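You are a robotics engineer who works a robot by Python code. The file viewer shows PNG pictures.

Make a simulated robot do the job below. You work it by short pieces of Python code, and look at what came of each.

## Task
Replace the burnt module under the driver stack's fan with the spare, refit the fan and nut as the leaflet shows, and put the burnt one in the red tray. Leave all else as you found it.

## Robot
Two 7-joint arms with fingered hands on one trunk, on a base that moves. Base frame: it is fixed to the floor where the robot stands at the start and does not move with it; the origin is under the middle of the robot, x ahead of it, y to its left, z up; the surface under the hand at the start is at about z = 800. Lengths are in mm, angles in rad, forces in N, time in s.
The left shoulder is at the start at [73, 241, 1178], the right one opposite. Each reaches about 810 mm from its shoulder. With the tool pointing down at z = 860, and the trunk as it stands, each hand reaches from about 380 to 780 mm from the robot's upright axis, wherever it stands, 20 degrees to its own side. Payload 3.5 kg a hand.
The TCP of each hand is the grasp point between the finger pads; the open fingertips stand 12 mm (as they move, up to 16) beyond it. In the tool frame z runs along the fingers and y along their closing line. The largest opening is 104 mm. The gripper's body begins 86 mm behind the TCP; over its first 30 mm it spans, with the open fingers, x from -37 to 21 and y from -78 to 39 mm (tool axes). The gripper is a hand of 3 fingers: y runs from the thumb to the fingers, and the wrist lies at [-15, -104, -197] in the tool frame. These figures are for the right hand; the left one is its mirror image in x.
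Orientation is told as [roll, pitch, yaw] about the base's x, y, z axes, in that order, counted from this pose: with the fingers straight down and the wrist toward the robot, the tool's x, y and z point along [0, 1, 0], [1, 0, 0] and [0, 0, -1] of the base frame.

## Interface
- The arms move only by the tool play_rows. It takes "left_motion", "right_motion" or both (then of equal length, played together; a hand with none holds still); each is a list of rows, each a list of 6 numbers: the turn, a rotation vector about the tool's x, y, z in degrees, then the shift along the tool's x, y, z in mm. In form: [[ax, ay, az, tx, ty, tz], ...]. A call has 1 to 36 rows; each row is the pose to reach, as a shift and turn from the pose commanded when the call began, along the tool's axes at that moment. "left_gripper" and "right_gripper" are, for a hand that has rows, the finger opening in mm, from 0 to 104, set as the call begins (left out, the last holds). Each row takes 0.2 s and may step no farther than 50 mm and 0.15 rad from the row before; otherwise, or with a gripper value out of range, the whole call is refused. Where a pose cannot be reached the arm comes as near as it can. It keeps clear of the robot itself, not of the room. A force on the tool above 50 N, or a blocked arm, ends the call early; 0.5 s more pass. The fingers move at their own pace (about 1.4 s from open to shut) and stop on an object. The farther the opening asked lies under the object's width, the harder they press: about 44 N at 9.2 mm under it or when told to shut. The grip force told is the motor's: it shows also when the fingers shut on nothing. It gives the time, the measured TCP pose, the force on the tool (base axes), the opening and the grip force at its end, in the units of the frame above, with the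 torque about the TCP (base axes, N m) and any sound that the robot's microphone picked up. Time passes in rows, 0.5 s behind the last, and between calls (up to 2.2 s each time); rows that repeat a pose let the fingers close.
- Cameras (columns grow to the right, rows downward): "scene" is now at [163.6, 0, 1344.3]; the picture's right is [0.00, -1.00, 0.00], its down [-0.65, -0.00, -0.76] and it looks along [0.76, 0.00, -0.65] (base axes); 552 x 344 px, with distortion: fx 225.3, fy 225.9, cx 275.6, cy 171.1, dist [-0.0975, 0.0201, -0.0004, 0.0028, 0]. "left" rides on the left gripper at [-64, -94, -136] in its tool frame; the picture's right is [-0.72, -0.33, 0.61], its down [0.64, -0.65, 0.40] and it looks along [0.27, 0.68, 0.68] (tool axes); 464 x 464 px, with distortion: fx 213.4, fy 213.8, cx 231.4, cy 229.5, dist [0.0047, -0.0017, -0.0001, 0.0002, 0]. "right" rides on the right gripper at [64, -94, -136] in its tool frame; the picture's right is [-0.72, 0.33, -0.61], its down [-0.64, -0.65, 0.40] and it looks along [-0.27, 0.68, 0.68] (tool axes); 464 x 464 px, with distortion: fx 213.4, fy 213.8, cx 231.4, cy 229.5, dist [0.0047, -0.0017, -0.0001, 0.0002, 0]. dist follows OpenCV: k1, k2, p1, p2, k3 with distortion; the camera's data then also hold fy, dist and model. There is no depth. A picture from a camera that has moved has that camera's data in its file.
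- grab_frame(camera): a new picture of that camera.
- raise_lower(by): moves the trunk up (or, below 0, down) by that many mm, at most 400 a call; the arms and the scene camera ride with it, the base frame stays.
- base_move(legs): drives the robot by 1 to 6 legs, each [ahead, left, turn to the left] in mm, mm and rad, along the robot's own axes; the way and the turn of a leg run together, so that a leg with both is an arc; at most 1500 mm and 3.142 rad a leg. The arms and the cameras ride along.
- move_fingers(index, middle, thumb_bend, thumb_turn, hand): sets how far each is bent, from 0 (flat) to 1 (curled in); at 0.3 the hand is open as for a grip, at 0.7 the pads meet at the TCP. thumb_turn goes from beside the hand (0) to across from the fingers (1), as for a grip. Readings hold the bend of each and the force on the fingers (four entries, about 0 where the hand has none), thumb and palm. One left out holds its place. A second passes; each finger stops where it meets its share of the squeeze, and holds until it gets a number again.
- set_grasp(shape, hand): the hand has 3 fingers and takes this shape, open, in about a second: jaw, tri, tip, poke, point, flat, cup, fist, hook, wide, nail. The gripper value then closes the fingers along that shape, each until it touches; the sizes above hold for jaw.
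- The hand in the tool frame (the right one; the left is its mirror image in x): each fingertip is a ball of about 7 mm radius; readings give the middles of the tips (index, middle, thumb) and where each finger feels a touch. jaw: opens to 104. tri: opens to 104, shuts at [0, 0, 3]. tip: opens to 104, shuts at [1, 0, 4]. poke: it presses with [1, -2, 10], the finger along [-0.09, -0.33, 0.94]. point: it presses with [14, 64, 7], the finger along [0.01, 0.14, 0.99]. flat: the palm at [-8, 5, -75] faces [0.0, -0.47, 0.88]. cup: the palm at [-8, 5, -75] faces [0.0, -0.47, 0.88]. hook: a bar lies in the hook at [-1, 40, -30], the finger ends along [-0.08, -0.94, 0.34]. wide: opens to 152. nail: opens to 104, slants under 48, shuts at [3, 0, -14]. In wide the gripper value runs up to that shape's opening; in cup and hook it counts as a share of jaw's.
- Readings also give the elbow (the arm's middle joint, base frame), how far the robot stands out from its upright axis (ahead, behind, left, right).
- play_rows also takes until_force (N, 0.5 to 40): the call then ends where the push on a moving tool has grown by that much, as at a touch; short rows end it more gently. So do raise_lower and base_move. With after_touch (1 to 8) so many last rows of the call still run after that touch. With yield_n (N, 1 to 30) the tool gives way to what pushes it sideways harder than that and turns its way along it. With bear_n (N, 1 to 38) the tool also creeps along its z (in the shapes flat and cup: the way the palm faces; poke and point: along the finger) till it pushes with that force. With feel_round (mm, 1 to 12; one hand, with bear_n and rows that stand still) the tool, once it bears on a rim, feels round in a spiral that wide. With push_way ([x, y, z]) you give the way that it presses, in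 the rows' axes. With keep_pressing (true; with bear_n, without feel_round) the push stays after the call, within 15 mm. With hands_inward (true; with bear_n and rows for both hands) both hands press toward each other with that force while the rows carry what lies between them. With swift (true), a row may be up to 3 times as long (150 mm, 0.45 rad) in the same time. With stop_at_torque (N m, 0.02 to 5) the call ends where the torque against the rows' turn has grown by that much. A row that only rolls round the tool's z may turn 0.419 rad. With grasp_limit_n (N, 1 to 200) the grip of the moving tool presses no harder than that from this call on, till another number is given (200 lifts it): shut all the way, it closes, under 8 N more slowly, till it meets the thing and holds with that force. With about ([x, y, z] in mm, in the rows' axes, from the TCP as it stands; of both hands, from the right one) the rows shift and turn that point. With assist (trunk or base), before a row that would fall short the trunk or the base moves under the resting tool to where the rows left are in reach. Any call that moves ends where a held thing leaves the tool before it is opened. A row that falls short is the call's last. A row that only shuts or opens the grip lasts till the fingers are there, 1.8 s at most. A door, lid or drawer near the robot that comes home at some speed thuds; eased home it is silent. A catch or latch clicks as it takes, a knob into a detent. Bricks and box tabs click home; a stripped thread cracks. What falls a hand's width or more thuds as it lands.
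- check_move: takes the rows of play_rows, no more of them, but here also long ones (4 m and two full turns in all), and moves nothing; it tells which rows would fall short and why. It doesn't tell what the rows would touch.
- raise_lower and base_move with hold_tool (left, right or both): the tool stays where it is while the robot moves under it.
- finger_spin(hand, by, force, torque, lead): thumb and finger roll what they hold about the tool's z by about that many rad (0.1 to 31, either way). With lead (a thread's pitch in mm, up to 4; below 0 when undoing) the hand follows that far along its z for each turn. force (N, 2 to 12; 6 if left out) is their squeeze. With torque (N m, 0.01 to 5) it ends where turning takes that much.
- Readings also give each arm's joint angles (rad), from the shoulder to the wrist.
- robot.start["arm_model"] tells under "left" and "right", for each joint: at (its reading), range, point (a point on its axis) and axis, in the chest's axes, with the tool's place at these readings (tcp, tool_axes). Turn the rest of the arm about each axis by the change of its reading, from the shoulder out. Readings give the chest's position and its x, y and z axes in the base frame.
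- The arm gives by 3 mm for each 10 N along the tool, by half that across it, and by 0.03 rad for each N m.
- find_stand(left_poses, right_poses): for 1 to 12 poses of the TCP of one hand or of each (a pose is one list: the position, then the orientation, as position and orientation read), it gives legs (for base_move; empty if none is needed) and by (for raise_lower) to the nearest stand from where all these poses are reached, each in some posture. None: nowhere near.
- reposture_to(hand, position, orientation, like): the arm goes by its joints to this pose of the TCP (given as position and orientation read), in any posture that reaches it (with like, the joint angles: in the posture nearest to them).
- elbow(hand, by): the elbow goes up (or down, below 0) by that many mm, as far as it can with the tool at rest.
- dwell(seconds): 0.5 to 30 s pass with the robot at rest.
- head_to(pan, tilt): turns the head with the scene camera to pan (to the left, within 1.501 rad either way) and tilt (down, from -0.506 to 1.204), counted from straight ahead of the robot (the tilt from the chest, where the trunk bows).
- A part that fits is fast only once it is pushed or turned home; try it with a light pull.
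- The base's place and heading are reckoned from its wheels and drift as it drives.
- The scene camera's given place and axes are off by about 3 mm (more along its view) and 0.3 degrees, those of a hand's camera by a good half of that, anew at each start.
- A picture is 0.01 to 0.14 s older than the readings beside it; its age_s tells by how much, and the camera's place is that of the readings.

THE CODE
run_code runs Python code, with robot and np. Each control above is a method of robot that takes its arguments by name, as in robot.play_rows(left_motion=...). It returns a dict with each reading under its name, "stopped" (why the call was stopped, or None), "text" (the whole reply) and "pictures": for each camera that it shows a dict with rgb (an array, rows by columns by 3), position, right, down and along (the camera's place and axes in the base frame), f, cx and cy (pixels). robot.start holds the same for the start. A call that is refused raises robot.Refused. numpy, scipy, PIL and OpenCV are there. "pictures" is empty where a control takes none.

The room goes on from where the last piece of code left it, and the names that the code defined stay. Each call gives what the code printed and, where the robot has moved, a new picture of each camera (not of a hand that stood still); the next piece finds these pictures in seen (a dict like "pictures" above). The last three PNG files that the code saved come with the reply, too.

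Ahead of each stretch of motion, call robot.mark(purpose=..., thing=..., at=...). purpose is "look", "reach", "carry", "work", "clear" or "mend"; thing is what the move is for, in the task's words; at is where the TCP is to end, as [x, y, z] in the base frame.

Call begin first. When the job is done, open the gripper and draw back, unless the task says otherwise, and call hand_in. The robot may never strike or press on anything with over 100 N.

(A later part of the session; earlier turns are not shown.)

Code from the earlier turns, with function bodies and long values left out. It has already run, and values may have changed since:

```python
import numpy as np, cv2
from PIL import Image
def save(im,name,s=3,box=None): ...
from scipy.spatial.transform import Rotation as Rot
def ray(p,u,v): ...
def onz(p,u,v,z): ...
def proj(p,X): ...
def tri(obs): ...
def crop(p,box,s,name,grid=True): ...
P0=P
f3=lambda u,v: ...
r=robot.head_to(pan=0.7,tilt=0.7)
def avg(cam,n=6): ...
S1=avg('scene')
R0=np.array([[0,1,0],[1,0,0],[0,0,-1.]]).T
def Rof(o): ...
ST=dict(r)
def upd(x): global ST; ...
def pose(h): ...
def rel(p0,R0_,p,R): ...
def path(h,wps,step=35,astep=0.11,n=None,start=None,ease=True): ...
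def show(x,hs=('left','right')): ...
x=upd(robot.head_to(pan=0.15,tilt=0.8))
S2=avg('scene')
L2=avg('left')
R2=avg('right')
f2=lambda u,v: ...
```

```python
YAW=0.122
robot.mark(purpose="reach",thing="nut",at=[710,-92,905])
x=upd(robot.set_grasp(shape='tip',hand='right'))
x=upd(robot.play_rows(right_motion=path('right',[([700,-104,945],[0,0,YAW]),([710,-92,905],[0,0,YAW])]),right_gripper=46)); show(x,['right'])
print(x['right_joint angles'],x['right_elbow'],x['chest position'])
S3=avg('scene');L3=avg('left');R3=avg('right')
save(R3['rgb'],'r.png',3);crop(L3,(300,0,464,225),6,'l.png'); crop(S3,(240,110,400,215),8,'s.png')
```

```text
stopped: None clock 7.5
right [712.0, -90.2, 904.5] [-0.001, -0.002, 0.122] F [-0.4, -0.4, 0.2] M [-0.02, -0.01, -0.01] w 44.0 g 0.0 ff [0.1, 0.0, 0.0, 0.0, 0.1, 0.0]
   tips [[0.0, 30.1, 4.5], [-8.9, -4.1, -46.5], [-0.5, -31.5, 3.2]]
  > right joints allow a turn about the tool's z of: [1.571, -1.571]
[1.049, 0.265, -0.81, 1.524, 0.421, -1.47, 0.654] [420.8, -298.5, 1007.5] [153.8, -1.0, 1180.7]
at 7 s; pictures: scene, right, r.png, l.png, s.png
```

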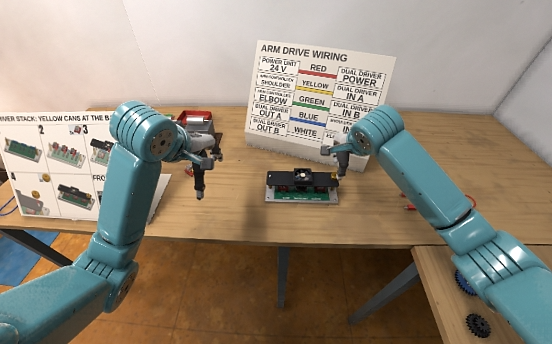

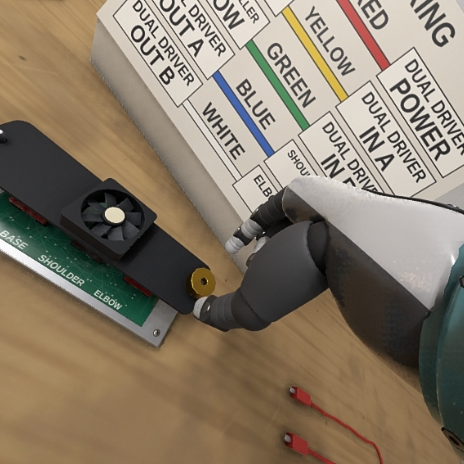

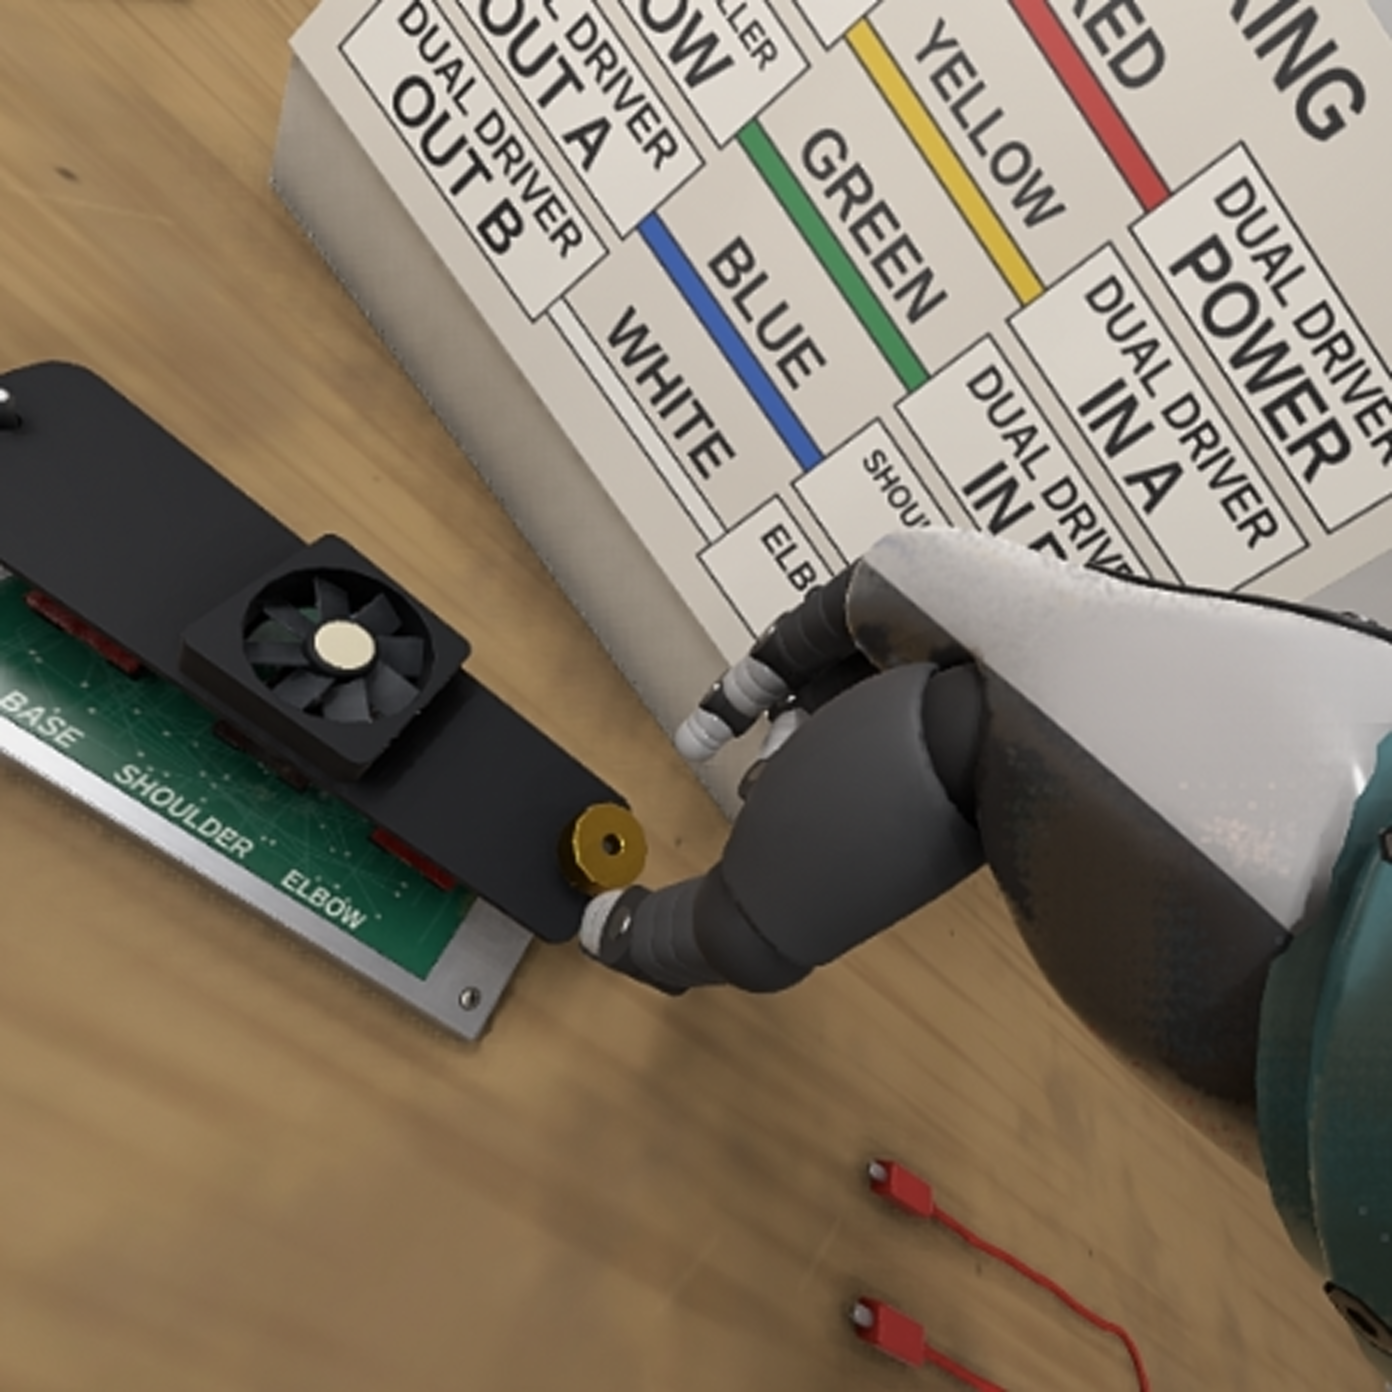

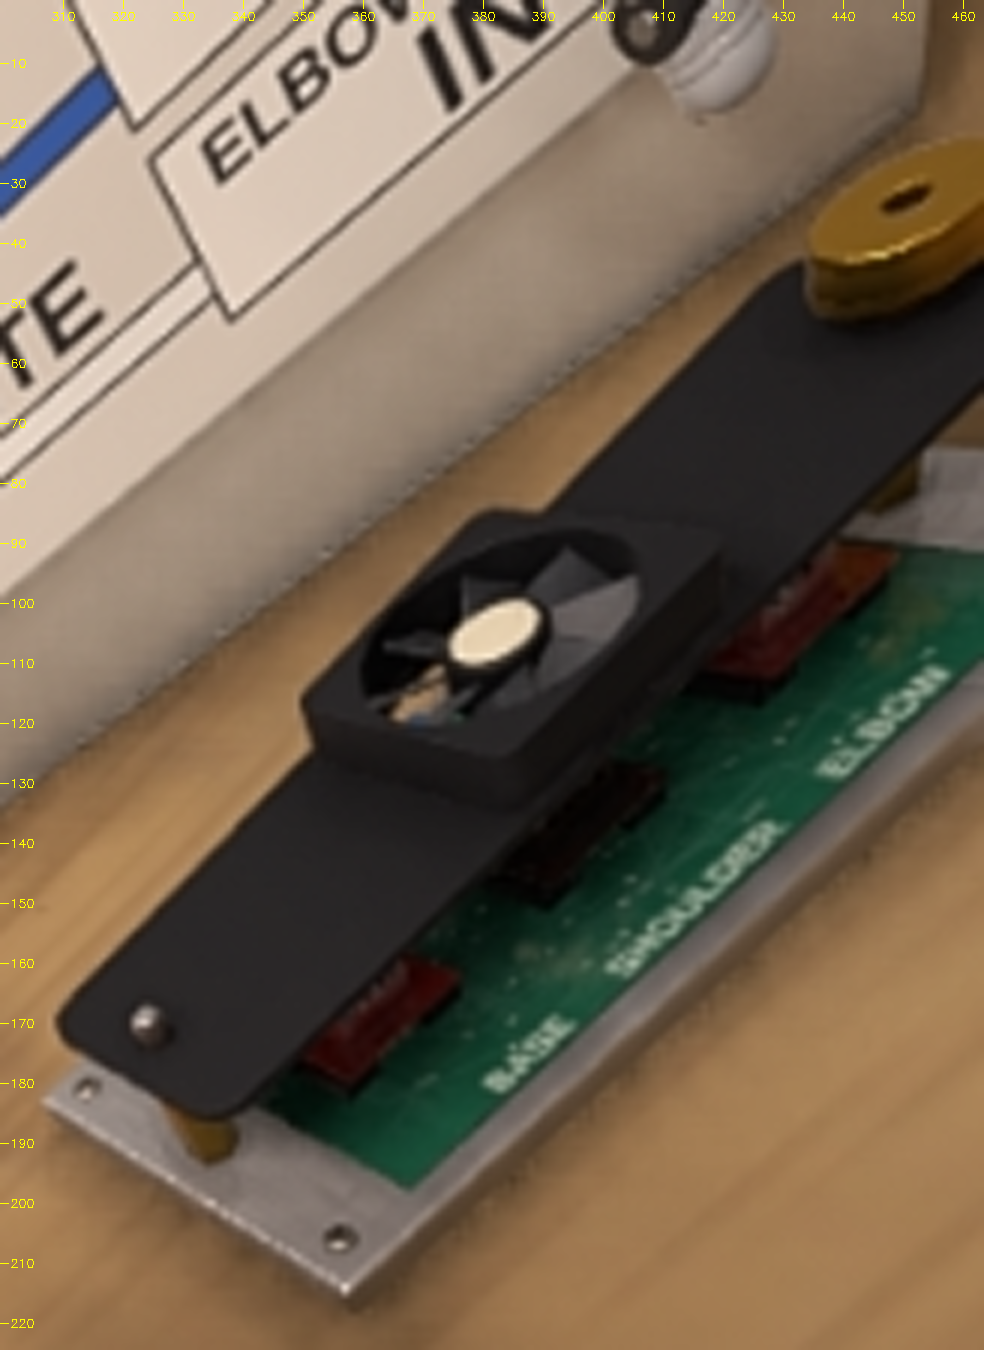

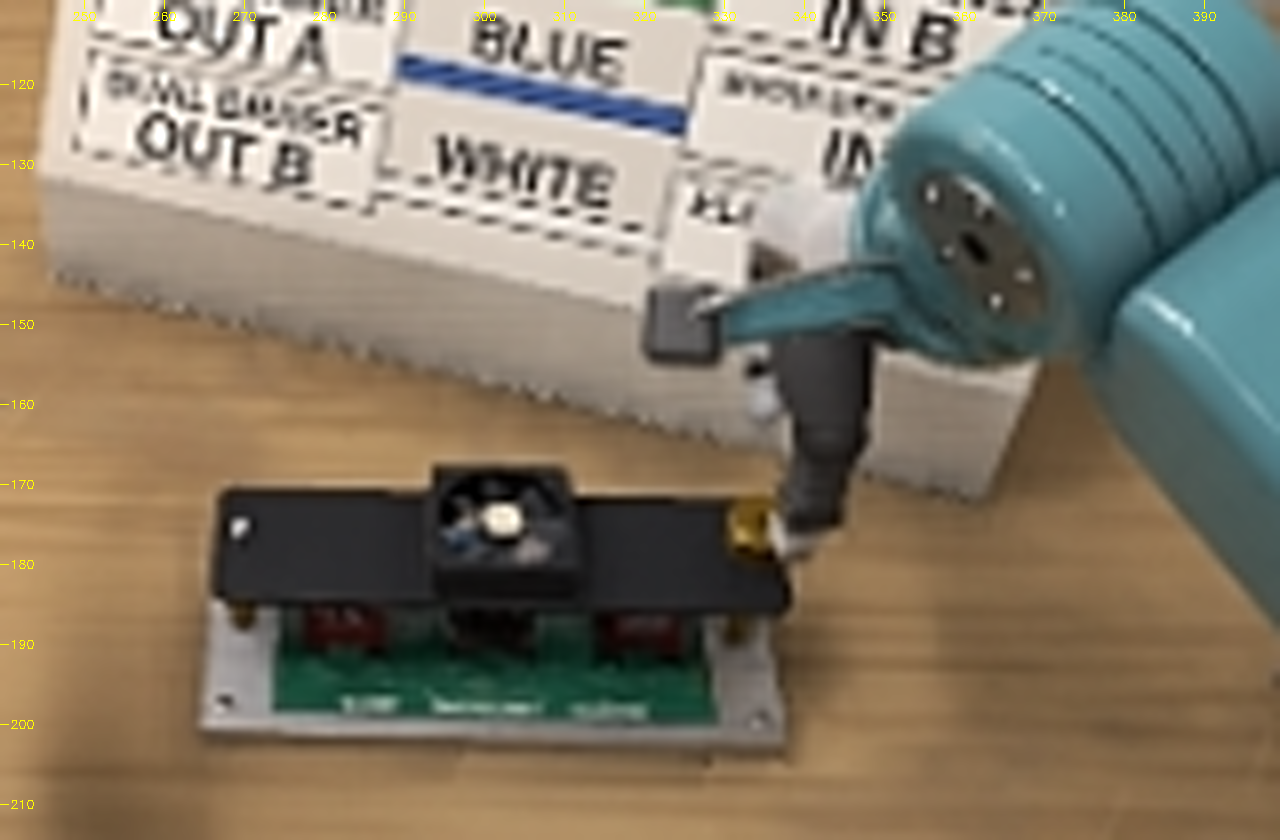

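```python
np.set_printoptions(precision=2,suppress=True)
def camoff(p,pos,ori):
    R=Rof(ori); C=np.stack([p['right'],p['down'],p['along']],1)
    return R.T@(p['position']-np.array(pos)), Rot.from_matrix(R.T@C).as_rotvec()*1000
print(camoff(P0['right'],robot.start['right_position'],robot.start['right_orientation']))
print(camoff(R2,[632.7,-191.9,1048.9],[0,0.002,0.001]))
print(camoff(R3,ST['right_position'],ST['right_orientation']))
print(camoff(P0['left'],robot.start['left_position'],robot.start['left_orientation']))
print(camoff(L2,[587.7,213.2,954.4],[-0.002,0,-0.003]))
print(camoff(L3,ST['left_position'],ST['left_orientation']),ST['left_position'])
print(P0['right']['position'],R2['position'],R3['position'],P0['left']['position'],L2['position'],L3['position'])
def cen(p,u,v,rad,cond):
    a=p['rgb'].astype(float); yy,xx=np.mgrid[:a.shape[0],:a.shape[1]]
    m=((xx-u)**2+(yy-v)**2<rad**2)&cond(a); return xx[m].mean(),yy[m].mean(),m.sum()
hub=lambda a:a.sum(2)>380
hR0=cen(P0['right'],111.5,153,9,hub);hR2=cen(R2,58,184,10,hub);hR3=cen(R3,114,215,14,hub);hL0=cen(P0['left'],327.5,87.5,9,hub);hL2=cen(L3,382,105,11,hub)
print(hR0,hR2,hR3,hL0,hL2)
print(tri([(R2,*hR2[:2]),(R3,*hR3[:2])]),tri([(L3,*hL2[:2]),(R3,*hR3[:2])]),tri([(L3,*hL2[:2]),(R2,*hR2[:2])]),tri([(P0['left'],*hL0[:2]),(P0['right'],*hR0[:2])]),tri([(P0['right'],*hR0[:2]),(R3,*hR3[:2])]))
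crop(R3,(170,230,260,330),12,'r.png')
```

```text
(array([  63.09,  -94.41, -134.41]), array([-676.71,  838.16, 2346.73]))
(array([  63.19,  -93.11, -135.31]), array([-681.11,  838.26, 2344.51]))
(array([  62.28,  -94.64, -135.25]), array([-680.57,  832.81, 2347.86]))
(array([ -64.56,  -94.47, -135.37]), array([ -681.93,  -836.02, -2345.26]))
(array([ -64.35,  -94.01, -135.47]), array([ -683.23,  -836.2 , -2345.75]))
(array([ -65.25,  -93.21, -135.37]), array([ -683.4 ,  -836.56, -2345.53])) [586.8, 214.1, 954.6]
[ 440.  -128.3 1183. ] [ 539.8 -128.8 1184.4] [ 610.2  -39.8 1039.5] [ 392.4  150.8 1089.9] [ 493.5  149.4 1090. ] [ 493.4  149.4 1090.1]
(np.float64(111.38888888888889), np.float64(153.05555555555554), np.int64(54)) (np.float64(57.95789473684211), np.float64(183.85263157894738), np.int64(95)) (np.float64(114.32510288065843), np.float64(214.48559670781893), np.int64(243)) (np.float64(327.38), np.float64(87.66), np.int64(50)) (np.float64(381.8317757009346), np.float64(104.98130841121495), np.int64(107))
(array([698.54,  -0.86, 874.14]), [0.0, 0.0]) (array([698.81,  -0.72, 874.35]), [0.4, 0.4]) (array([698.89,  -0.72, 874.32]), [0.4, 0.4]) (array([697.51,   0.32, 874.1 ]), [0.0, 0.0]) (array([698.39,  -0.09, 873.53]), [0.8, 0.8])
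at 7 s; pictures: r.png
```

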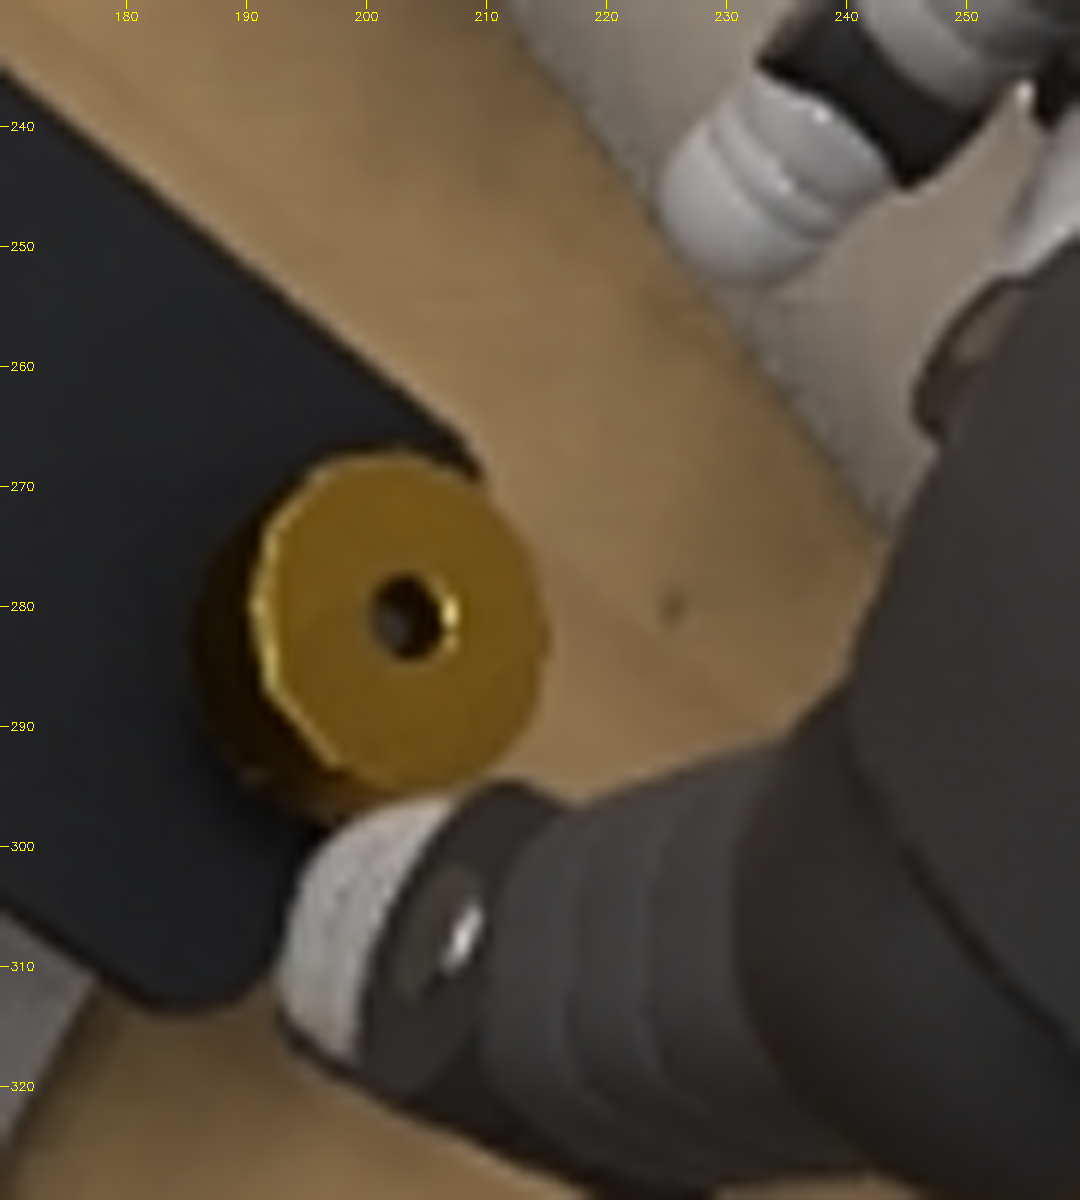

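```python
LOG={'left':[],'right':[]}
def Cm(p):
    C=np.stack([p['right'],p['down'],p['along']],1); U,_,Vt=np.linalg.svd(C); return U@Vt
def log(h,p,pos,ori):
    R=Rof(ori); LOG[h].append((R.T@(p['position']-np.array(pos)),R.T@Cm(p)))
log('right',P0['right'],robot.start['right_position'],robot.start['right_orientation']);log('right',R2,[632.7,-191.9,1048.9],[0,0.002,0.001]);log('right',R3,ST['right_position'],ST['right_orientation'])
log('left',P0['left'],robot.start['left_position'],robot.start['left_orientation']);log('left',L2,[587.7,213.2,954.4],[-0.002,0,-0.003]);log('left',L3,ST['left_position'],ST['left_orientation'])
def mount(h):
    return np.mean([a for a,b in LOG[h]],0),Rot.from_matrix([b for a,b in LOG[h]]).mean().as_matrix()
def tcp_of(h,p):
    t,C=mount(h); R=Cm(p)@C.T; return p['position']-R@t,R
def eul(R): return Rot.from_matrix(R@R0.T).as_euler('xyz')
def pose(h):
    return tcp_of(h,robot.grab_frame(camera=h)['pictures'][h])
def upd(x):
    global ST
    if 'left_position' in x:
        ST=dict(x)
        for h in('left','right'):
            p=robot.grab_frame(camera=h)['pictures'][h]; log(h,p,x[h+'_position'],x[h+'_orientation'])
    return x
def where(h):
    p,R=pose(h); print(h,'tcp~',p,np.round(eul(R)*1000,1),'mrad'); return p,R
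where('right');where('left')
N=[(R3,203.5,280.9),(R2,122.6,222.1),(L3,450.6,32.5)]
print(tri(N),tri(N[:2]),tri([N[0],N[2]]))
zt=tri(N)[0][2]
for u,v in [(190.5,280),(215.3,282),(202,267),(204,295.3)]: print(onz(R3,u,v,zt))
p,R=pose('right')
print('tips proj',proj(R3,[p+R@np.array(t) for t in ST['right_fingertips']]))
# plate corners / fan corners
def c8(b,s,u,v): return (b[0]+(u+.5)/s-.5,b[1]+(v+.5)/s-.5)
print('pin',tri([(L3,*c8((300,0),6,146,1022)),(R3,0.5,132.5)]))
print('fan corners',[onz(R3,*f3(u,v),874) for u,v in [(328,531),(474,645),(362,768),(180,634)]])
for z in (858,860,862,864):
    print(z,[onz(R3,*f3(u,v),z) for u,v in [(100,378),(600,778),(20,578),(520,927)]])
    print(z,[onz(L3,*c8((300,0),6,u,v),z) for u,v in [(80,985),(770,280),(270,1090),(960,405)]])
```

```text
right tcp~ [711.11 -91.18 904.6 ] [ -2.1   0.4 120.4] mrad
left tcp~ [587.52 213.62 954.61] [-1.8 -0.4 -2.7] mrad
(array([709.75, -91.39, 876.73]), [0.5, 0.1, 0.4]) (array([709.7 , -91.46, 876.45]), [0.3, 0.3]) (array([709.43, -91.13, 877.04]), [0.4, 0.4])
[701.09 -81.24 876.73]
[ 716.9  -101.45  876.73]
[718.47 -82.71 876.73]
[699.36 -99.04 876.73]
tips proj [[231.34 246.33]
 [271.62 264.26]
 [205.12 306.82]]
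pin (array([689.47,  89.74, 865.51]), [0.0, 0.0])
fan corners [array([720.02,  26.91, 874.  ]), array([727.12, -21.54, 874.  ]), array([677.9, -27.8, 874. ]), array([673.03,  20.72, 874.  ])]
858 [array([715.06,  95.25, 858.  ]), array([735.87, -80.63, 858.  ]), array([665.11,  53.56, 858.  ]), array([680.85, -88.55, 858.  ])]
858 [array([717.65,  89.8 , 858.  ]), array([737.71, -93.64, 858.  ]), array([661.27,  84.21, 858.  ]), array([681.5 , -72.76, 858.  ])]
860 [array([713.91,  93.76, 860.  ]), array([734.49, -80.18, 860.  ]), array([664.5 ,  52.53, 860.  ]), array([680.08, -88.01, 860.  ])]
860 [array([715.71,  90.32, 860.  ]), array([735.61, -91.55, 860.  ]), array([659.82,  84.77, 860.  ]), array([679.88, -70.85, 860.  ])]
862 [array([712.75,  92.28, 862.  ]), array([733.1 , -79.73, 862.  ]), array([663.9,  51.5, 862. ]), array([679.3 , -87.48, 862.  ])]
862 [array([713.78,  90.83, 862.  ]), array([733.5 , -89.45, 862.  ]), array([658.38,  85.33, 862.  ]), array([678.26, -68.93, 862.  ])]
864 [array([711.6 ,  90.79, 864.  ]), array([731.72, -79.28, 864.  ]), array([663.29,  50.47, 864.  ]), array([678.52, -86.94, 864.  ])]
864 [array([711.85,  91.34, 864.  ]), array([731.4 , -87.36, 864.  ]), array([656.93,  85.9 , 864.  ]), array([676.64, -67.02, 864.  ])]
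at 7 s; pictures: none, as the robot has not moved
```

```python
NUT=np.array([710.1,-91.35,875.5])
robot.mark(purpose="reach",thing="nut",at=NUT.tolist())
x=upd(robot.play_rows(right_motion=path('right',[(NUT,[0,0,YAW])],n=4),right_gripper=36)); show(x,['right']); where('right')
R4=avg('right',3)
crop(R4,(170,220,260,320),10,'r0.png')
```

```text
stopped: None clock 8.8
right [710.5, -91.0, 875.1] [-0.001, -0.002, 0.122] F [-0.3, 0.5, -0.3] M [0.03, 0.0, -0.01] w 36.6 g 0.0 ff [0.1, 0.0, 0.0, 0.0, 0.0, 0.0]
   tips [[-0.3, 24.9, 3.7], [-8.9, -4.1, -46.5], [0.1, -25.8, 2.4]]
  > right joints allow a turn about the tool's z of: [1.571, -1.571]
right tcp~ [710.28 -91.86 874.96] [ -1.3  -2.2 121.6] mrad
at 9 s; pictures: scene, right, r0.png
```

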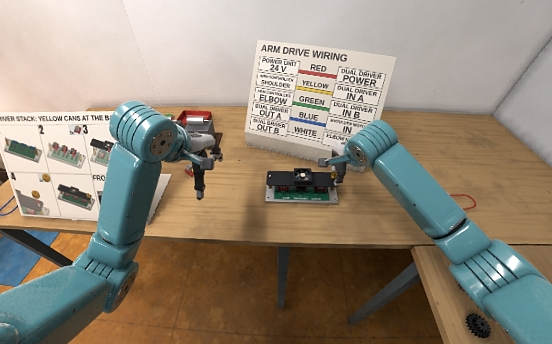

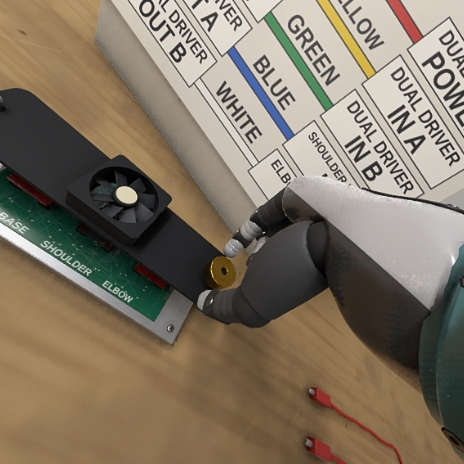

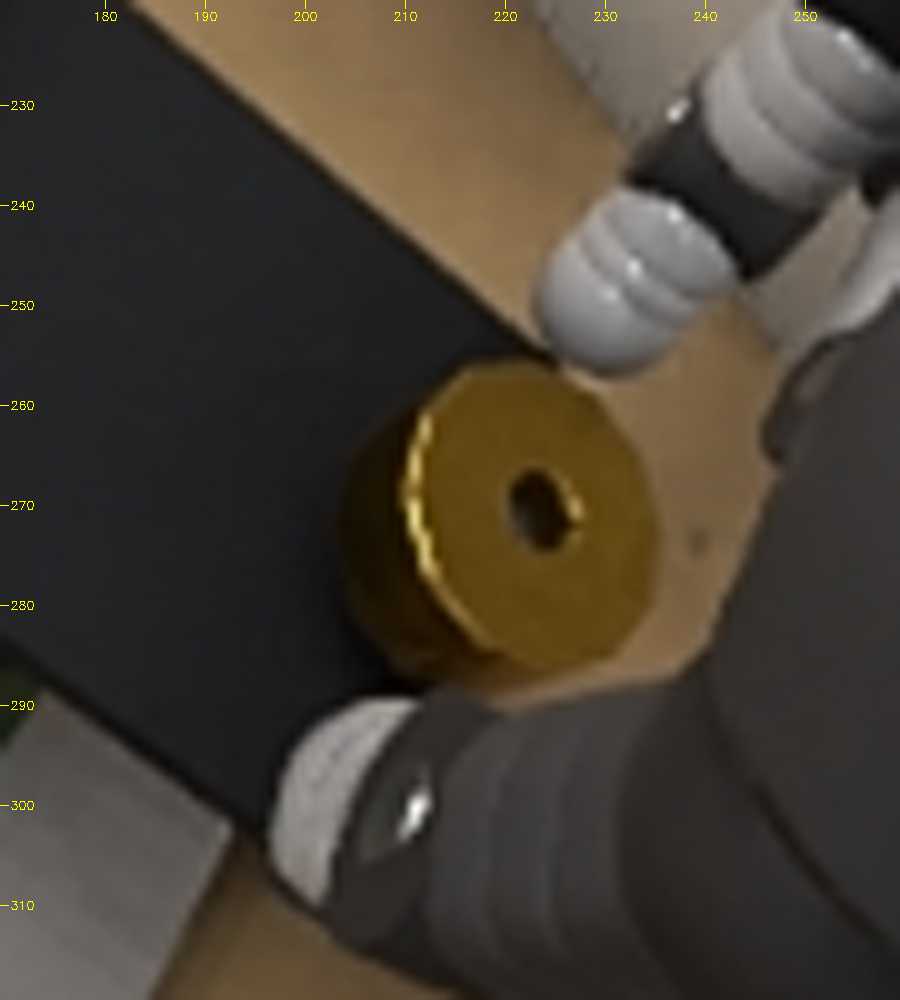

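```python
p,R=pose('right')
print('tips proj',proj(R4,[p+R@np.array(t) for t in ST['right_fingertips']]), 'nut',proj(R4,[709.7,-91.4,876.6]))
robot.mark(purpose="work",thing="nut",at=[710.1,-91.4,877])
x=upd(robot.finger_spin(hand='right',by=-9.4,lead=-1.0)); show(x,['right']); where('right')
R5=avg('right',3);L5=avg('left',3)
crop(R5,(170,220,260,320),10,'r0.png');crop(L5,(380,0,464,90),10,'l.png')
```

```text
tips proj [[230.11 250.  ]
 [271.44 263.85]
 [208.08 298.84]] nut [[223.   269.95]]
stopped: None clock 69.7
right [711.3, -92.7, 877.9] [0.004, -0.008, 1.139] F [-1.0, -0.3, 0.8] M [0.01, 0.02, 0.02] w 26.3 g 0.0 ff [0.0, 0.1, 0.0, 0.1, 0.0, 0.0]
   tips [[-0.4, 18.8, 3.7], [-9.1, -3.3, -58.9], [0.4, -20.3, 3.4]]
  > fingers rolled: -9.407
  > strokes: 6
right tcp~ [710.26 -91.93 877.62] [   3.4   -8.2 1139.4] mrad
at 70 s; pictures: scene, right, r0.png, l.png
```

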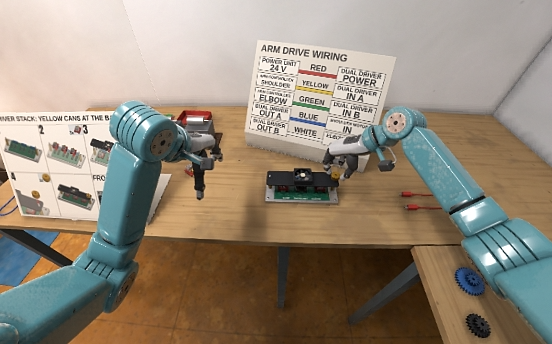

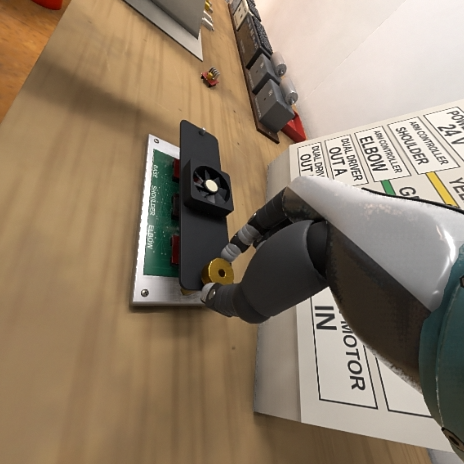

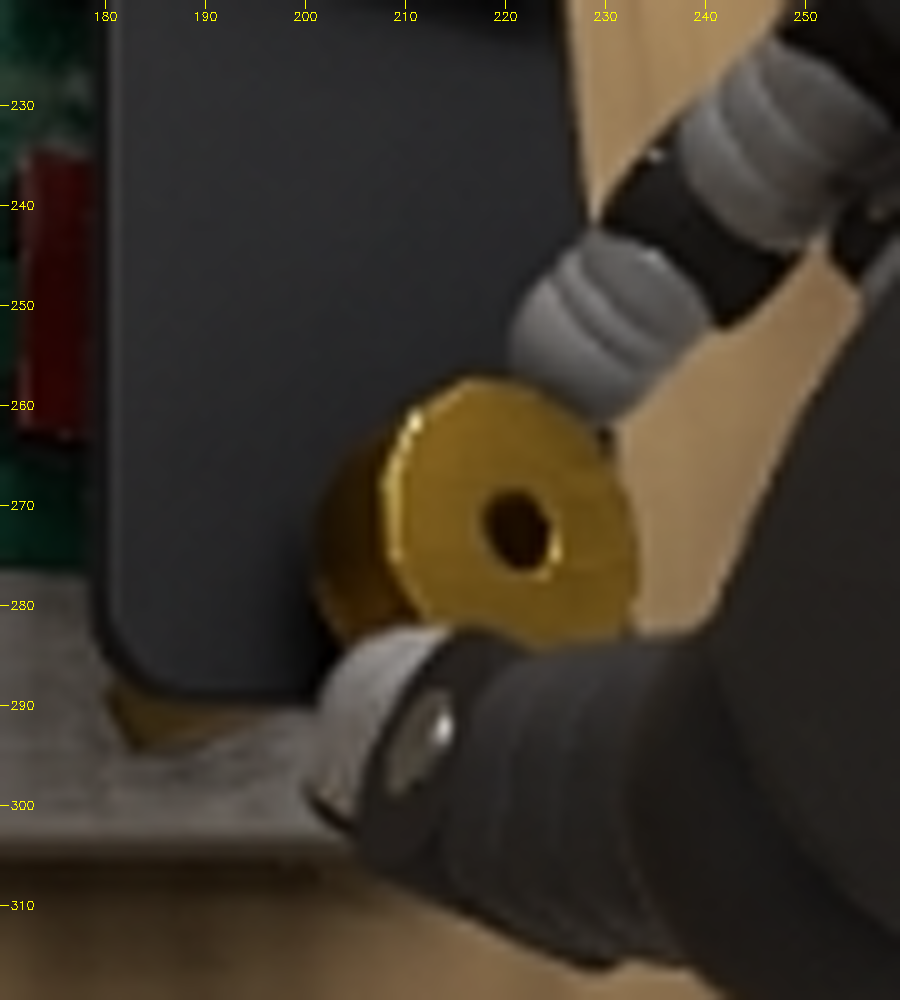

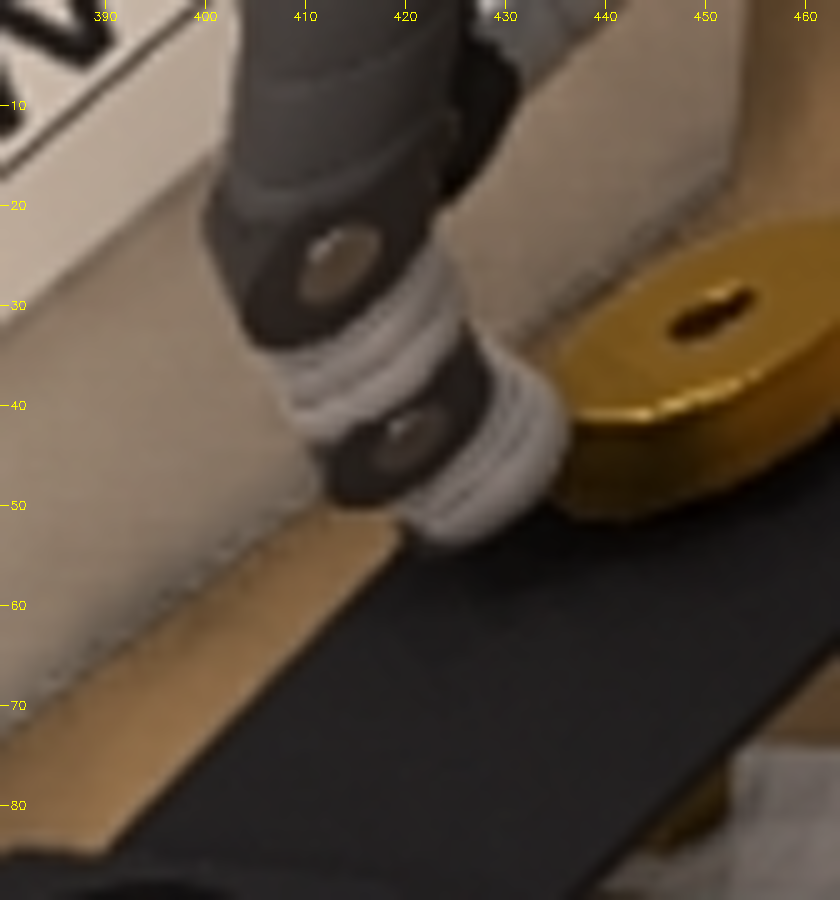

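```python
def z_at(p,u,v,xy):
    o,d=ray(p,u,v); t=((np.array(xy)-o[:2])@d[:2])/(d[:2]@d[:2]); return o+t*d
print(z_at(L3,450.6,32.5,[709.7,-91.4]),z_at(L5,450.6,31.0,[709.7,-91.4]),z_at(R5,221.6,272.6,[709.7,-91.4]),z_at(R4,223.7,270.5,[709.7,-91.4]))
print(tri([(L5,450.6,31.0),(R5,221.6,272.6)]))
hR5=cen(R5,211,185,12,hub);print(hR5,tri([(R5,*hR5[:2]),(R3,*hR3[:2])]))
print(ST['right_joint angles'])
crop(R5,(170,0,330,160),7,'r0.png');crop(R5,(190,55,235,100),20,'r1.png')
print(onz(R5,210,77,825))
```

```text
[709.96 -91.16 877.02] [710.06 -91.07 878.53] [710.6  -92.87 875.48] [709.42 -91.96 877.13]
(array([710.95, -92.94, 876.47]), [0.9, 0.9])
(np.float64(211.23958333333334), np.float64(185.04166666666666), np.int64(96)) (array([700.27,   0.06, 870.14]), [0.3, 0.3])
[1.121, 0.286, -0.731, 1.134, 1.154, -1.279, -0.656]
[712.18 323.85 825.  ]
at 70 s; pictures: r0.png, r1.png
```

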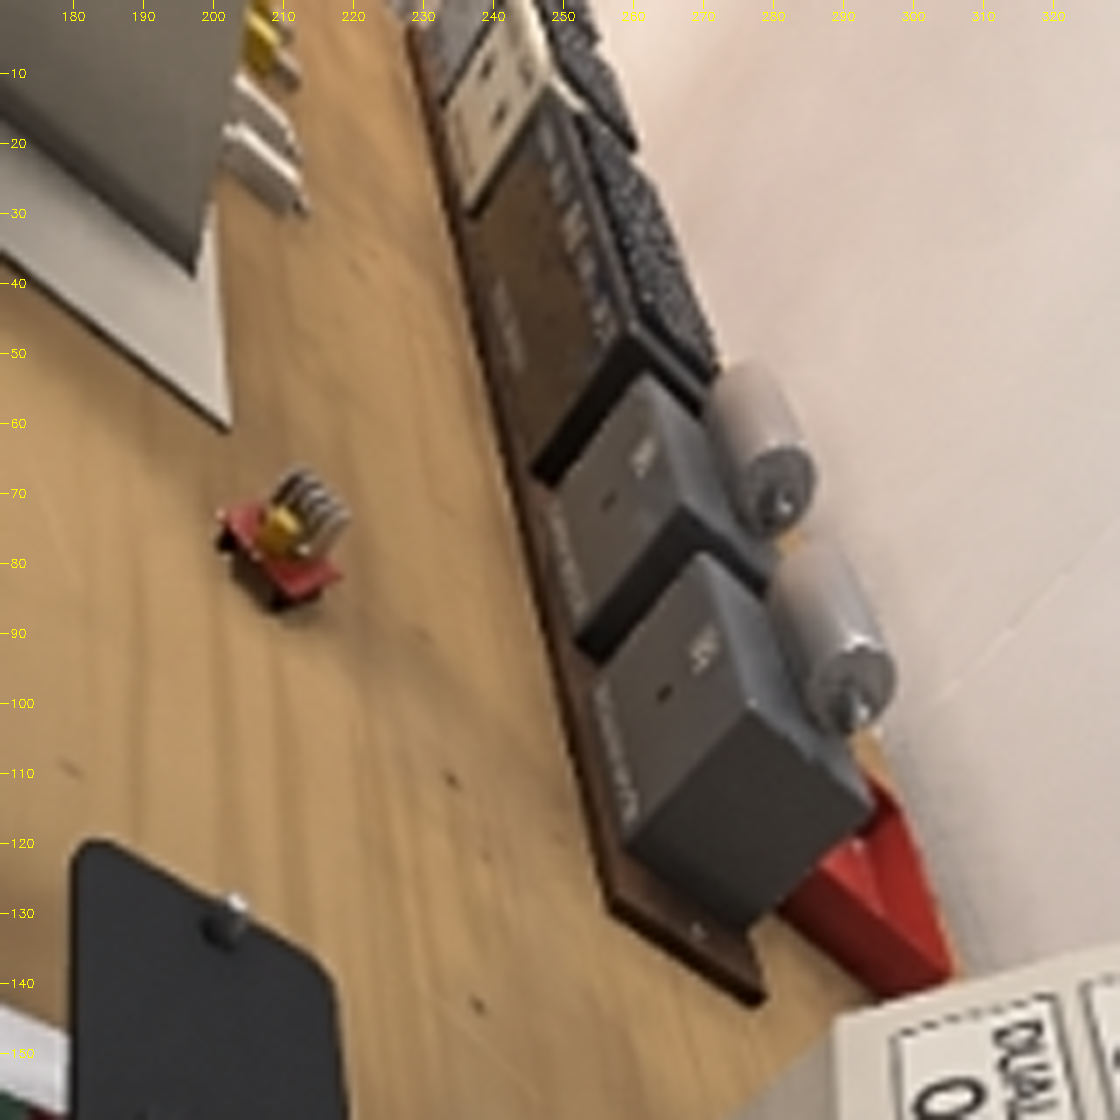

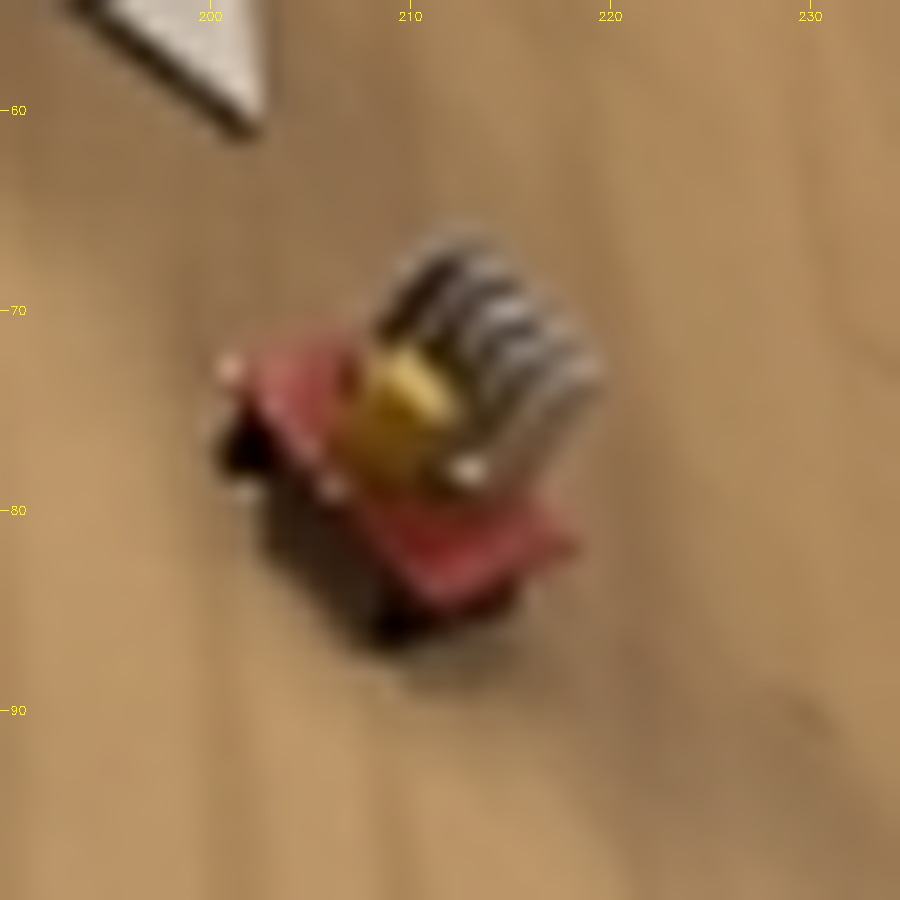

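```python
from scipy.optimize import least_squares
def undist(p,uv):
    K=np.array([[p['f'],0,p['cx']],[0,p.get('fy',p['f']),p['cy']],[0,0,1]])
    return cv2.undistortPointsIter(np.array(uv,float).reshape(-1,1,2),K,np.array(p['dist'],float),None,None,(3,50,1e-9))[:,0]
def warp_plane(p,O,U,V,nu,nv,res):
    a,b=np.meshgrid(np.arange(nu)*res,np.arange(nv)*res)
    X=O+a[...,None]*U+b[...,None]*V
    uv=proj(p,X.reshape(-1,3)).reshape(nv,nu,2).astype(np.float32)
    dep=(X-p['position'])@p['along']
    im=cv2.remap(p['rgb'],uv[...,0],uv[...,1],cv2.INTER_CUBIC)
    ok=(dep>20)&(uv[...,0]>1)&(uv[...,1]>1)&(uv[...,0]<p['rgb'].shape[1]-2)&(uv[...,1]<p['rgb'].shape[0]-2)
    im[~ok]=0
    return im,uv,ok
# wiring board plane
A=np.array([880.1,213.8,864.5]); B=np.array([988.7,-231.2,1117.8])
Cc=tri([(R2,*f2(385,446)),(P0['right'],*f3(648,606))]); print(Cc)
Cc=tri([(S2,*f3(1105,478)),(R5,302.5,421)]);print(Cc)
VIEWS={'R0':P0['right'],'R2':R2,'R3':R3,'R4':R4,'R5':R5,'L0':P0['left'],'L2':L3}
Cc=tri([(R2,*f2(385,446)),(P0['right'],*f3(648,606))])[0]
Ub=(Cc-A)/np.linalg.norm(Cc-A); Vb=(Cc-B)-Ub*((Cc-B)@Ub); Hb=np.linalg.norm(Vb); Vb/=Hb
print(Ub,Vb,Hb,np.linalg.norm(Cc-A))
Ob=A-Vb*Hb
ims=[warp_plane(v,Ob,Ub,Vb,430,330,1.0)[0] for v in VIEWS.values()]
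ims.append(ims[0]*0+0);ims.append(ims[0]*0)
Image.fromarray(np.vstack([np.hstack(ims[i*3:i*3+3]) for i in range(3)])).save('w.png')
```

```text
(array([ 834.68, -190.06,  827.28]), [7.4, 7.4])
(array([ 833.91, -205.5 ,  841.42]), [1.7, 1.7])
[-0.11 -0.99 -0.09] [-0.46  0.13 -0.88] 331.37296892607304 408.1112761198237
at 70 s; pictures: w.png
```

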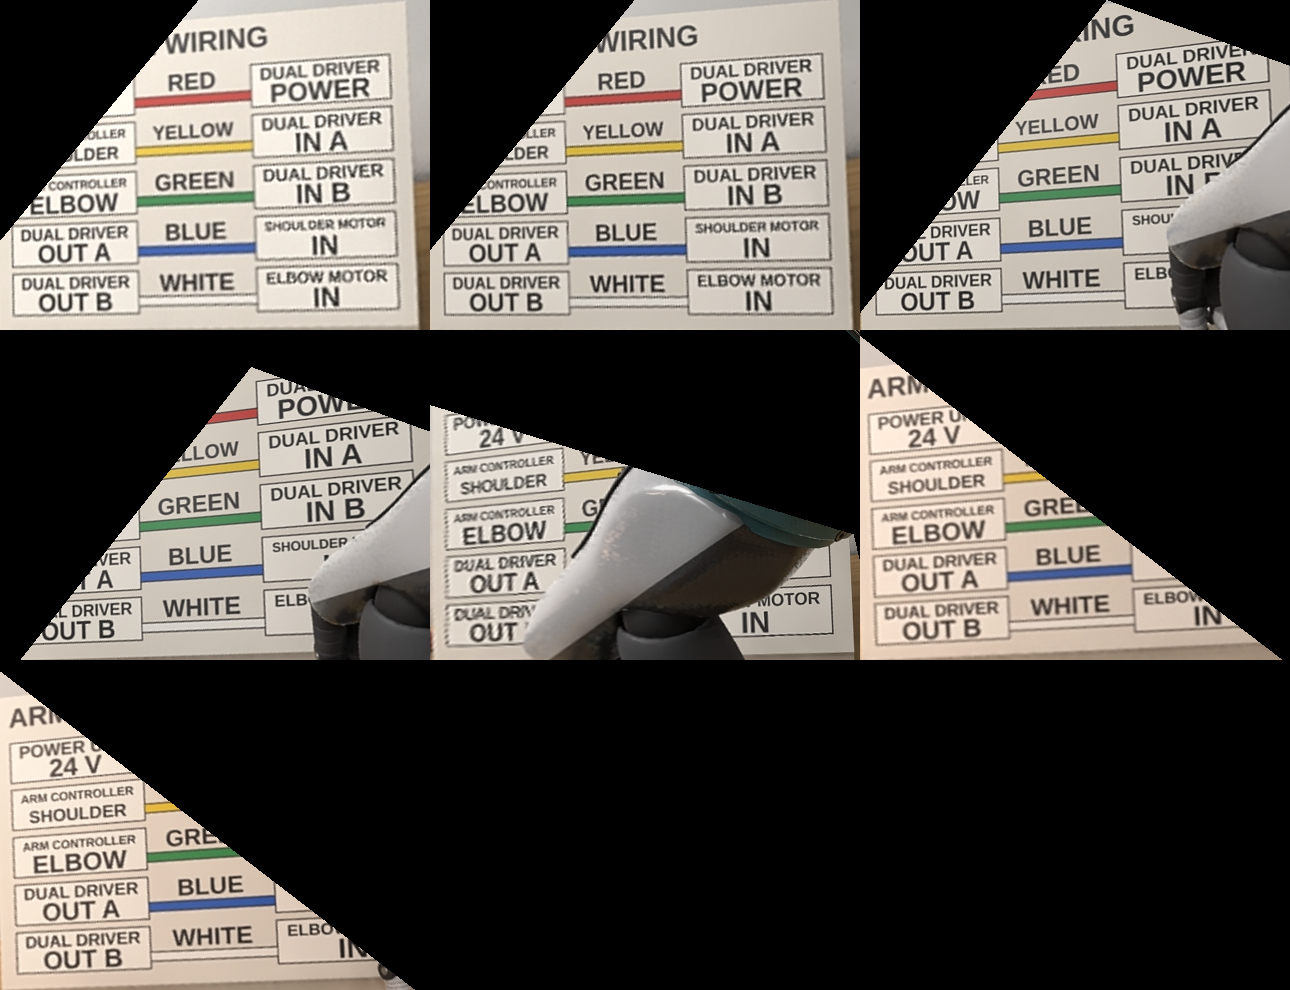

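```python
def gray(im): return cv2.cvtColor(im,cv2.COLOR_RGB2GRAY).astype(np.float32)
def tracks_plane(views,O,U,V,nu,nv,res,refs,hw=12,sr=10,thr=0.88,mind=18):
    W={k:warp_plane(v,O,U,V,nu,nv,res) for k,v in views.items()}
    G={k:cv2.GaussianBlur(gray(w[0]),(0,0),1.0) for k,w in W.items()}
    T=[];used=[]
    for ref in refs:
        m=cv2.erode(W[ref][2].astype(np.uint8),np.ones((2*hw+5,2*hw+5),np.uint8))
        m[:hw+sr+1]=0;m[-hw-sr-1:]=0;m[:,:hw+sr+1]=0;m[:,-hw-sr-1:]=0
        pts=cv2.goodFeaturesToTrack(G[ref],200,0.05,mind,mask=m,blockSize=9)
        if pts is None: continue
        for u,v in pts[:,0].astype(int):
            if any(np.hypot(u-a,v-b)<mind*0.7 for a,b in used): continue
            t=G[ref][v-hw:v+hw+1,u-hw:u+hw+1]; ob={}
            for k in views:
                if k==ref: du=dv=0
                else:
                    s=G[k][v-hw-sr:v+hw+sr+1,u-hw-sr:u+hw+sr+1]
                    c=cv2.matchTemplate(s,t,cv2.TM_CCOEFF_NORMED); j,i=np.unravel_index(c.argmax(),c.shape)
                    if c[j,i]<thr or i in(0,2*sr) or j in(0,2*sr): continue
                    du=i-sr+0.5*(c[j,i-1]-c[j,i+1])/(c[j,i-1]-2*c[j,i]+c[j,i+1]); dv=j-sr+0.5*(c[j-1,i]-c[j+1,i])/(c[j-1,i]-2*c[j,i]+c[j+1,i])
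                    if not W[k][2][int(v+dv)-hw:int(v+dv)+hw+1,int(u+du)-hw:int(u+du)+hw+1].all(): continue
                ob[k]=proj(views[k],O+U*(u+du)*res+V*(v+dv)*res)[0]
            if len(ob)>=3: T.append(ob);used.append((u,v))
    return T
T=tracks_plane(VIEWS,Ob,Ub,Vb,430,330,1.0,['R2','L2'],sr=14)
XS=np.array([tri([(VIEWS[k],*uv) for k,uv in t.items()])[0] for t in T]); E=np.array([max(tri([(VIEWS[k],*uv) for k,uv in t.items()])[1]) for t in T])
good=XS[E<3]; c0=np.median(good,0)
for it in range(3):
    c0=good.mean(0); nrm=np.linalg.svd(good-c0)[2][2]; d=(good-c0)@nrm; good=good[np.abs(d)<max(2.5*d.std(),1)]
print(len(T),len(good),nrm,d.std())
Ub=np.cross(nrm,[0,0,1]);Ub/=np.linalg.norm(Ub);Ub*=-np.sign(Ub[1]);Vb=np.cross(nrm,Ub);Vb*=-np.sign(Vb[2])
A2=A-nrm*((A-c0)@nrm); Ob=A2-Vb*300-Ub*10
T=tracks_plane(VIEWS,Ob,Ub,Vb,440,325,1.0,['R2','L2'],sr=7)
print(len(T),{k:sum(k in t for t in T) for k in VIEWS})
crop(R5,(120,100,250,320),6,'r0.png');crop(R4,(0,80,200,350),5,'r1.png')
```

```text
90 83 [-0.85  0.17  0.51] 0.45453440351020546
101 {'R0': 86, 'R2': 86, 'R3': 63, 'R4': 46, 'R5': 45, 'L0': 60, 'L2': 57}
at 70 s; pictures: r0.png, r1.png
```

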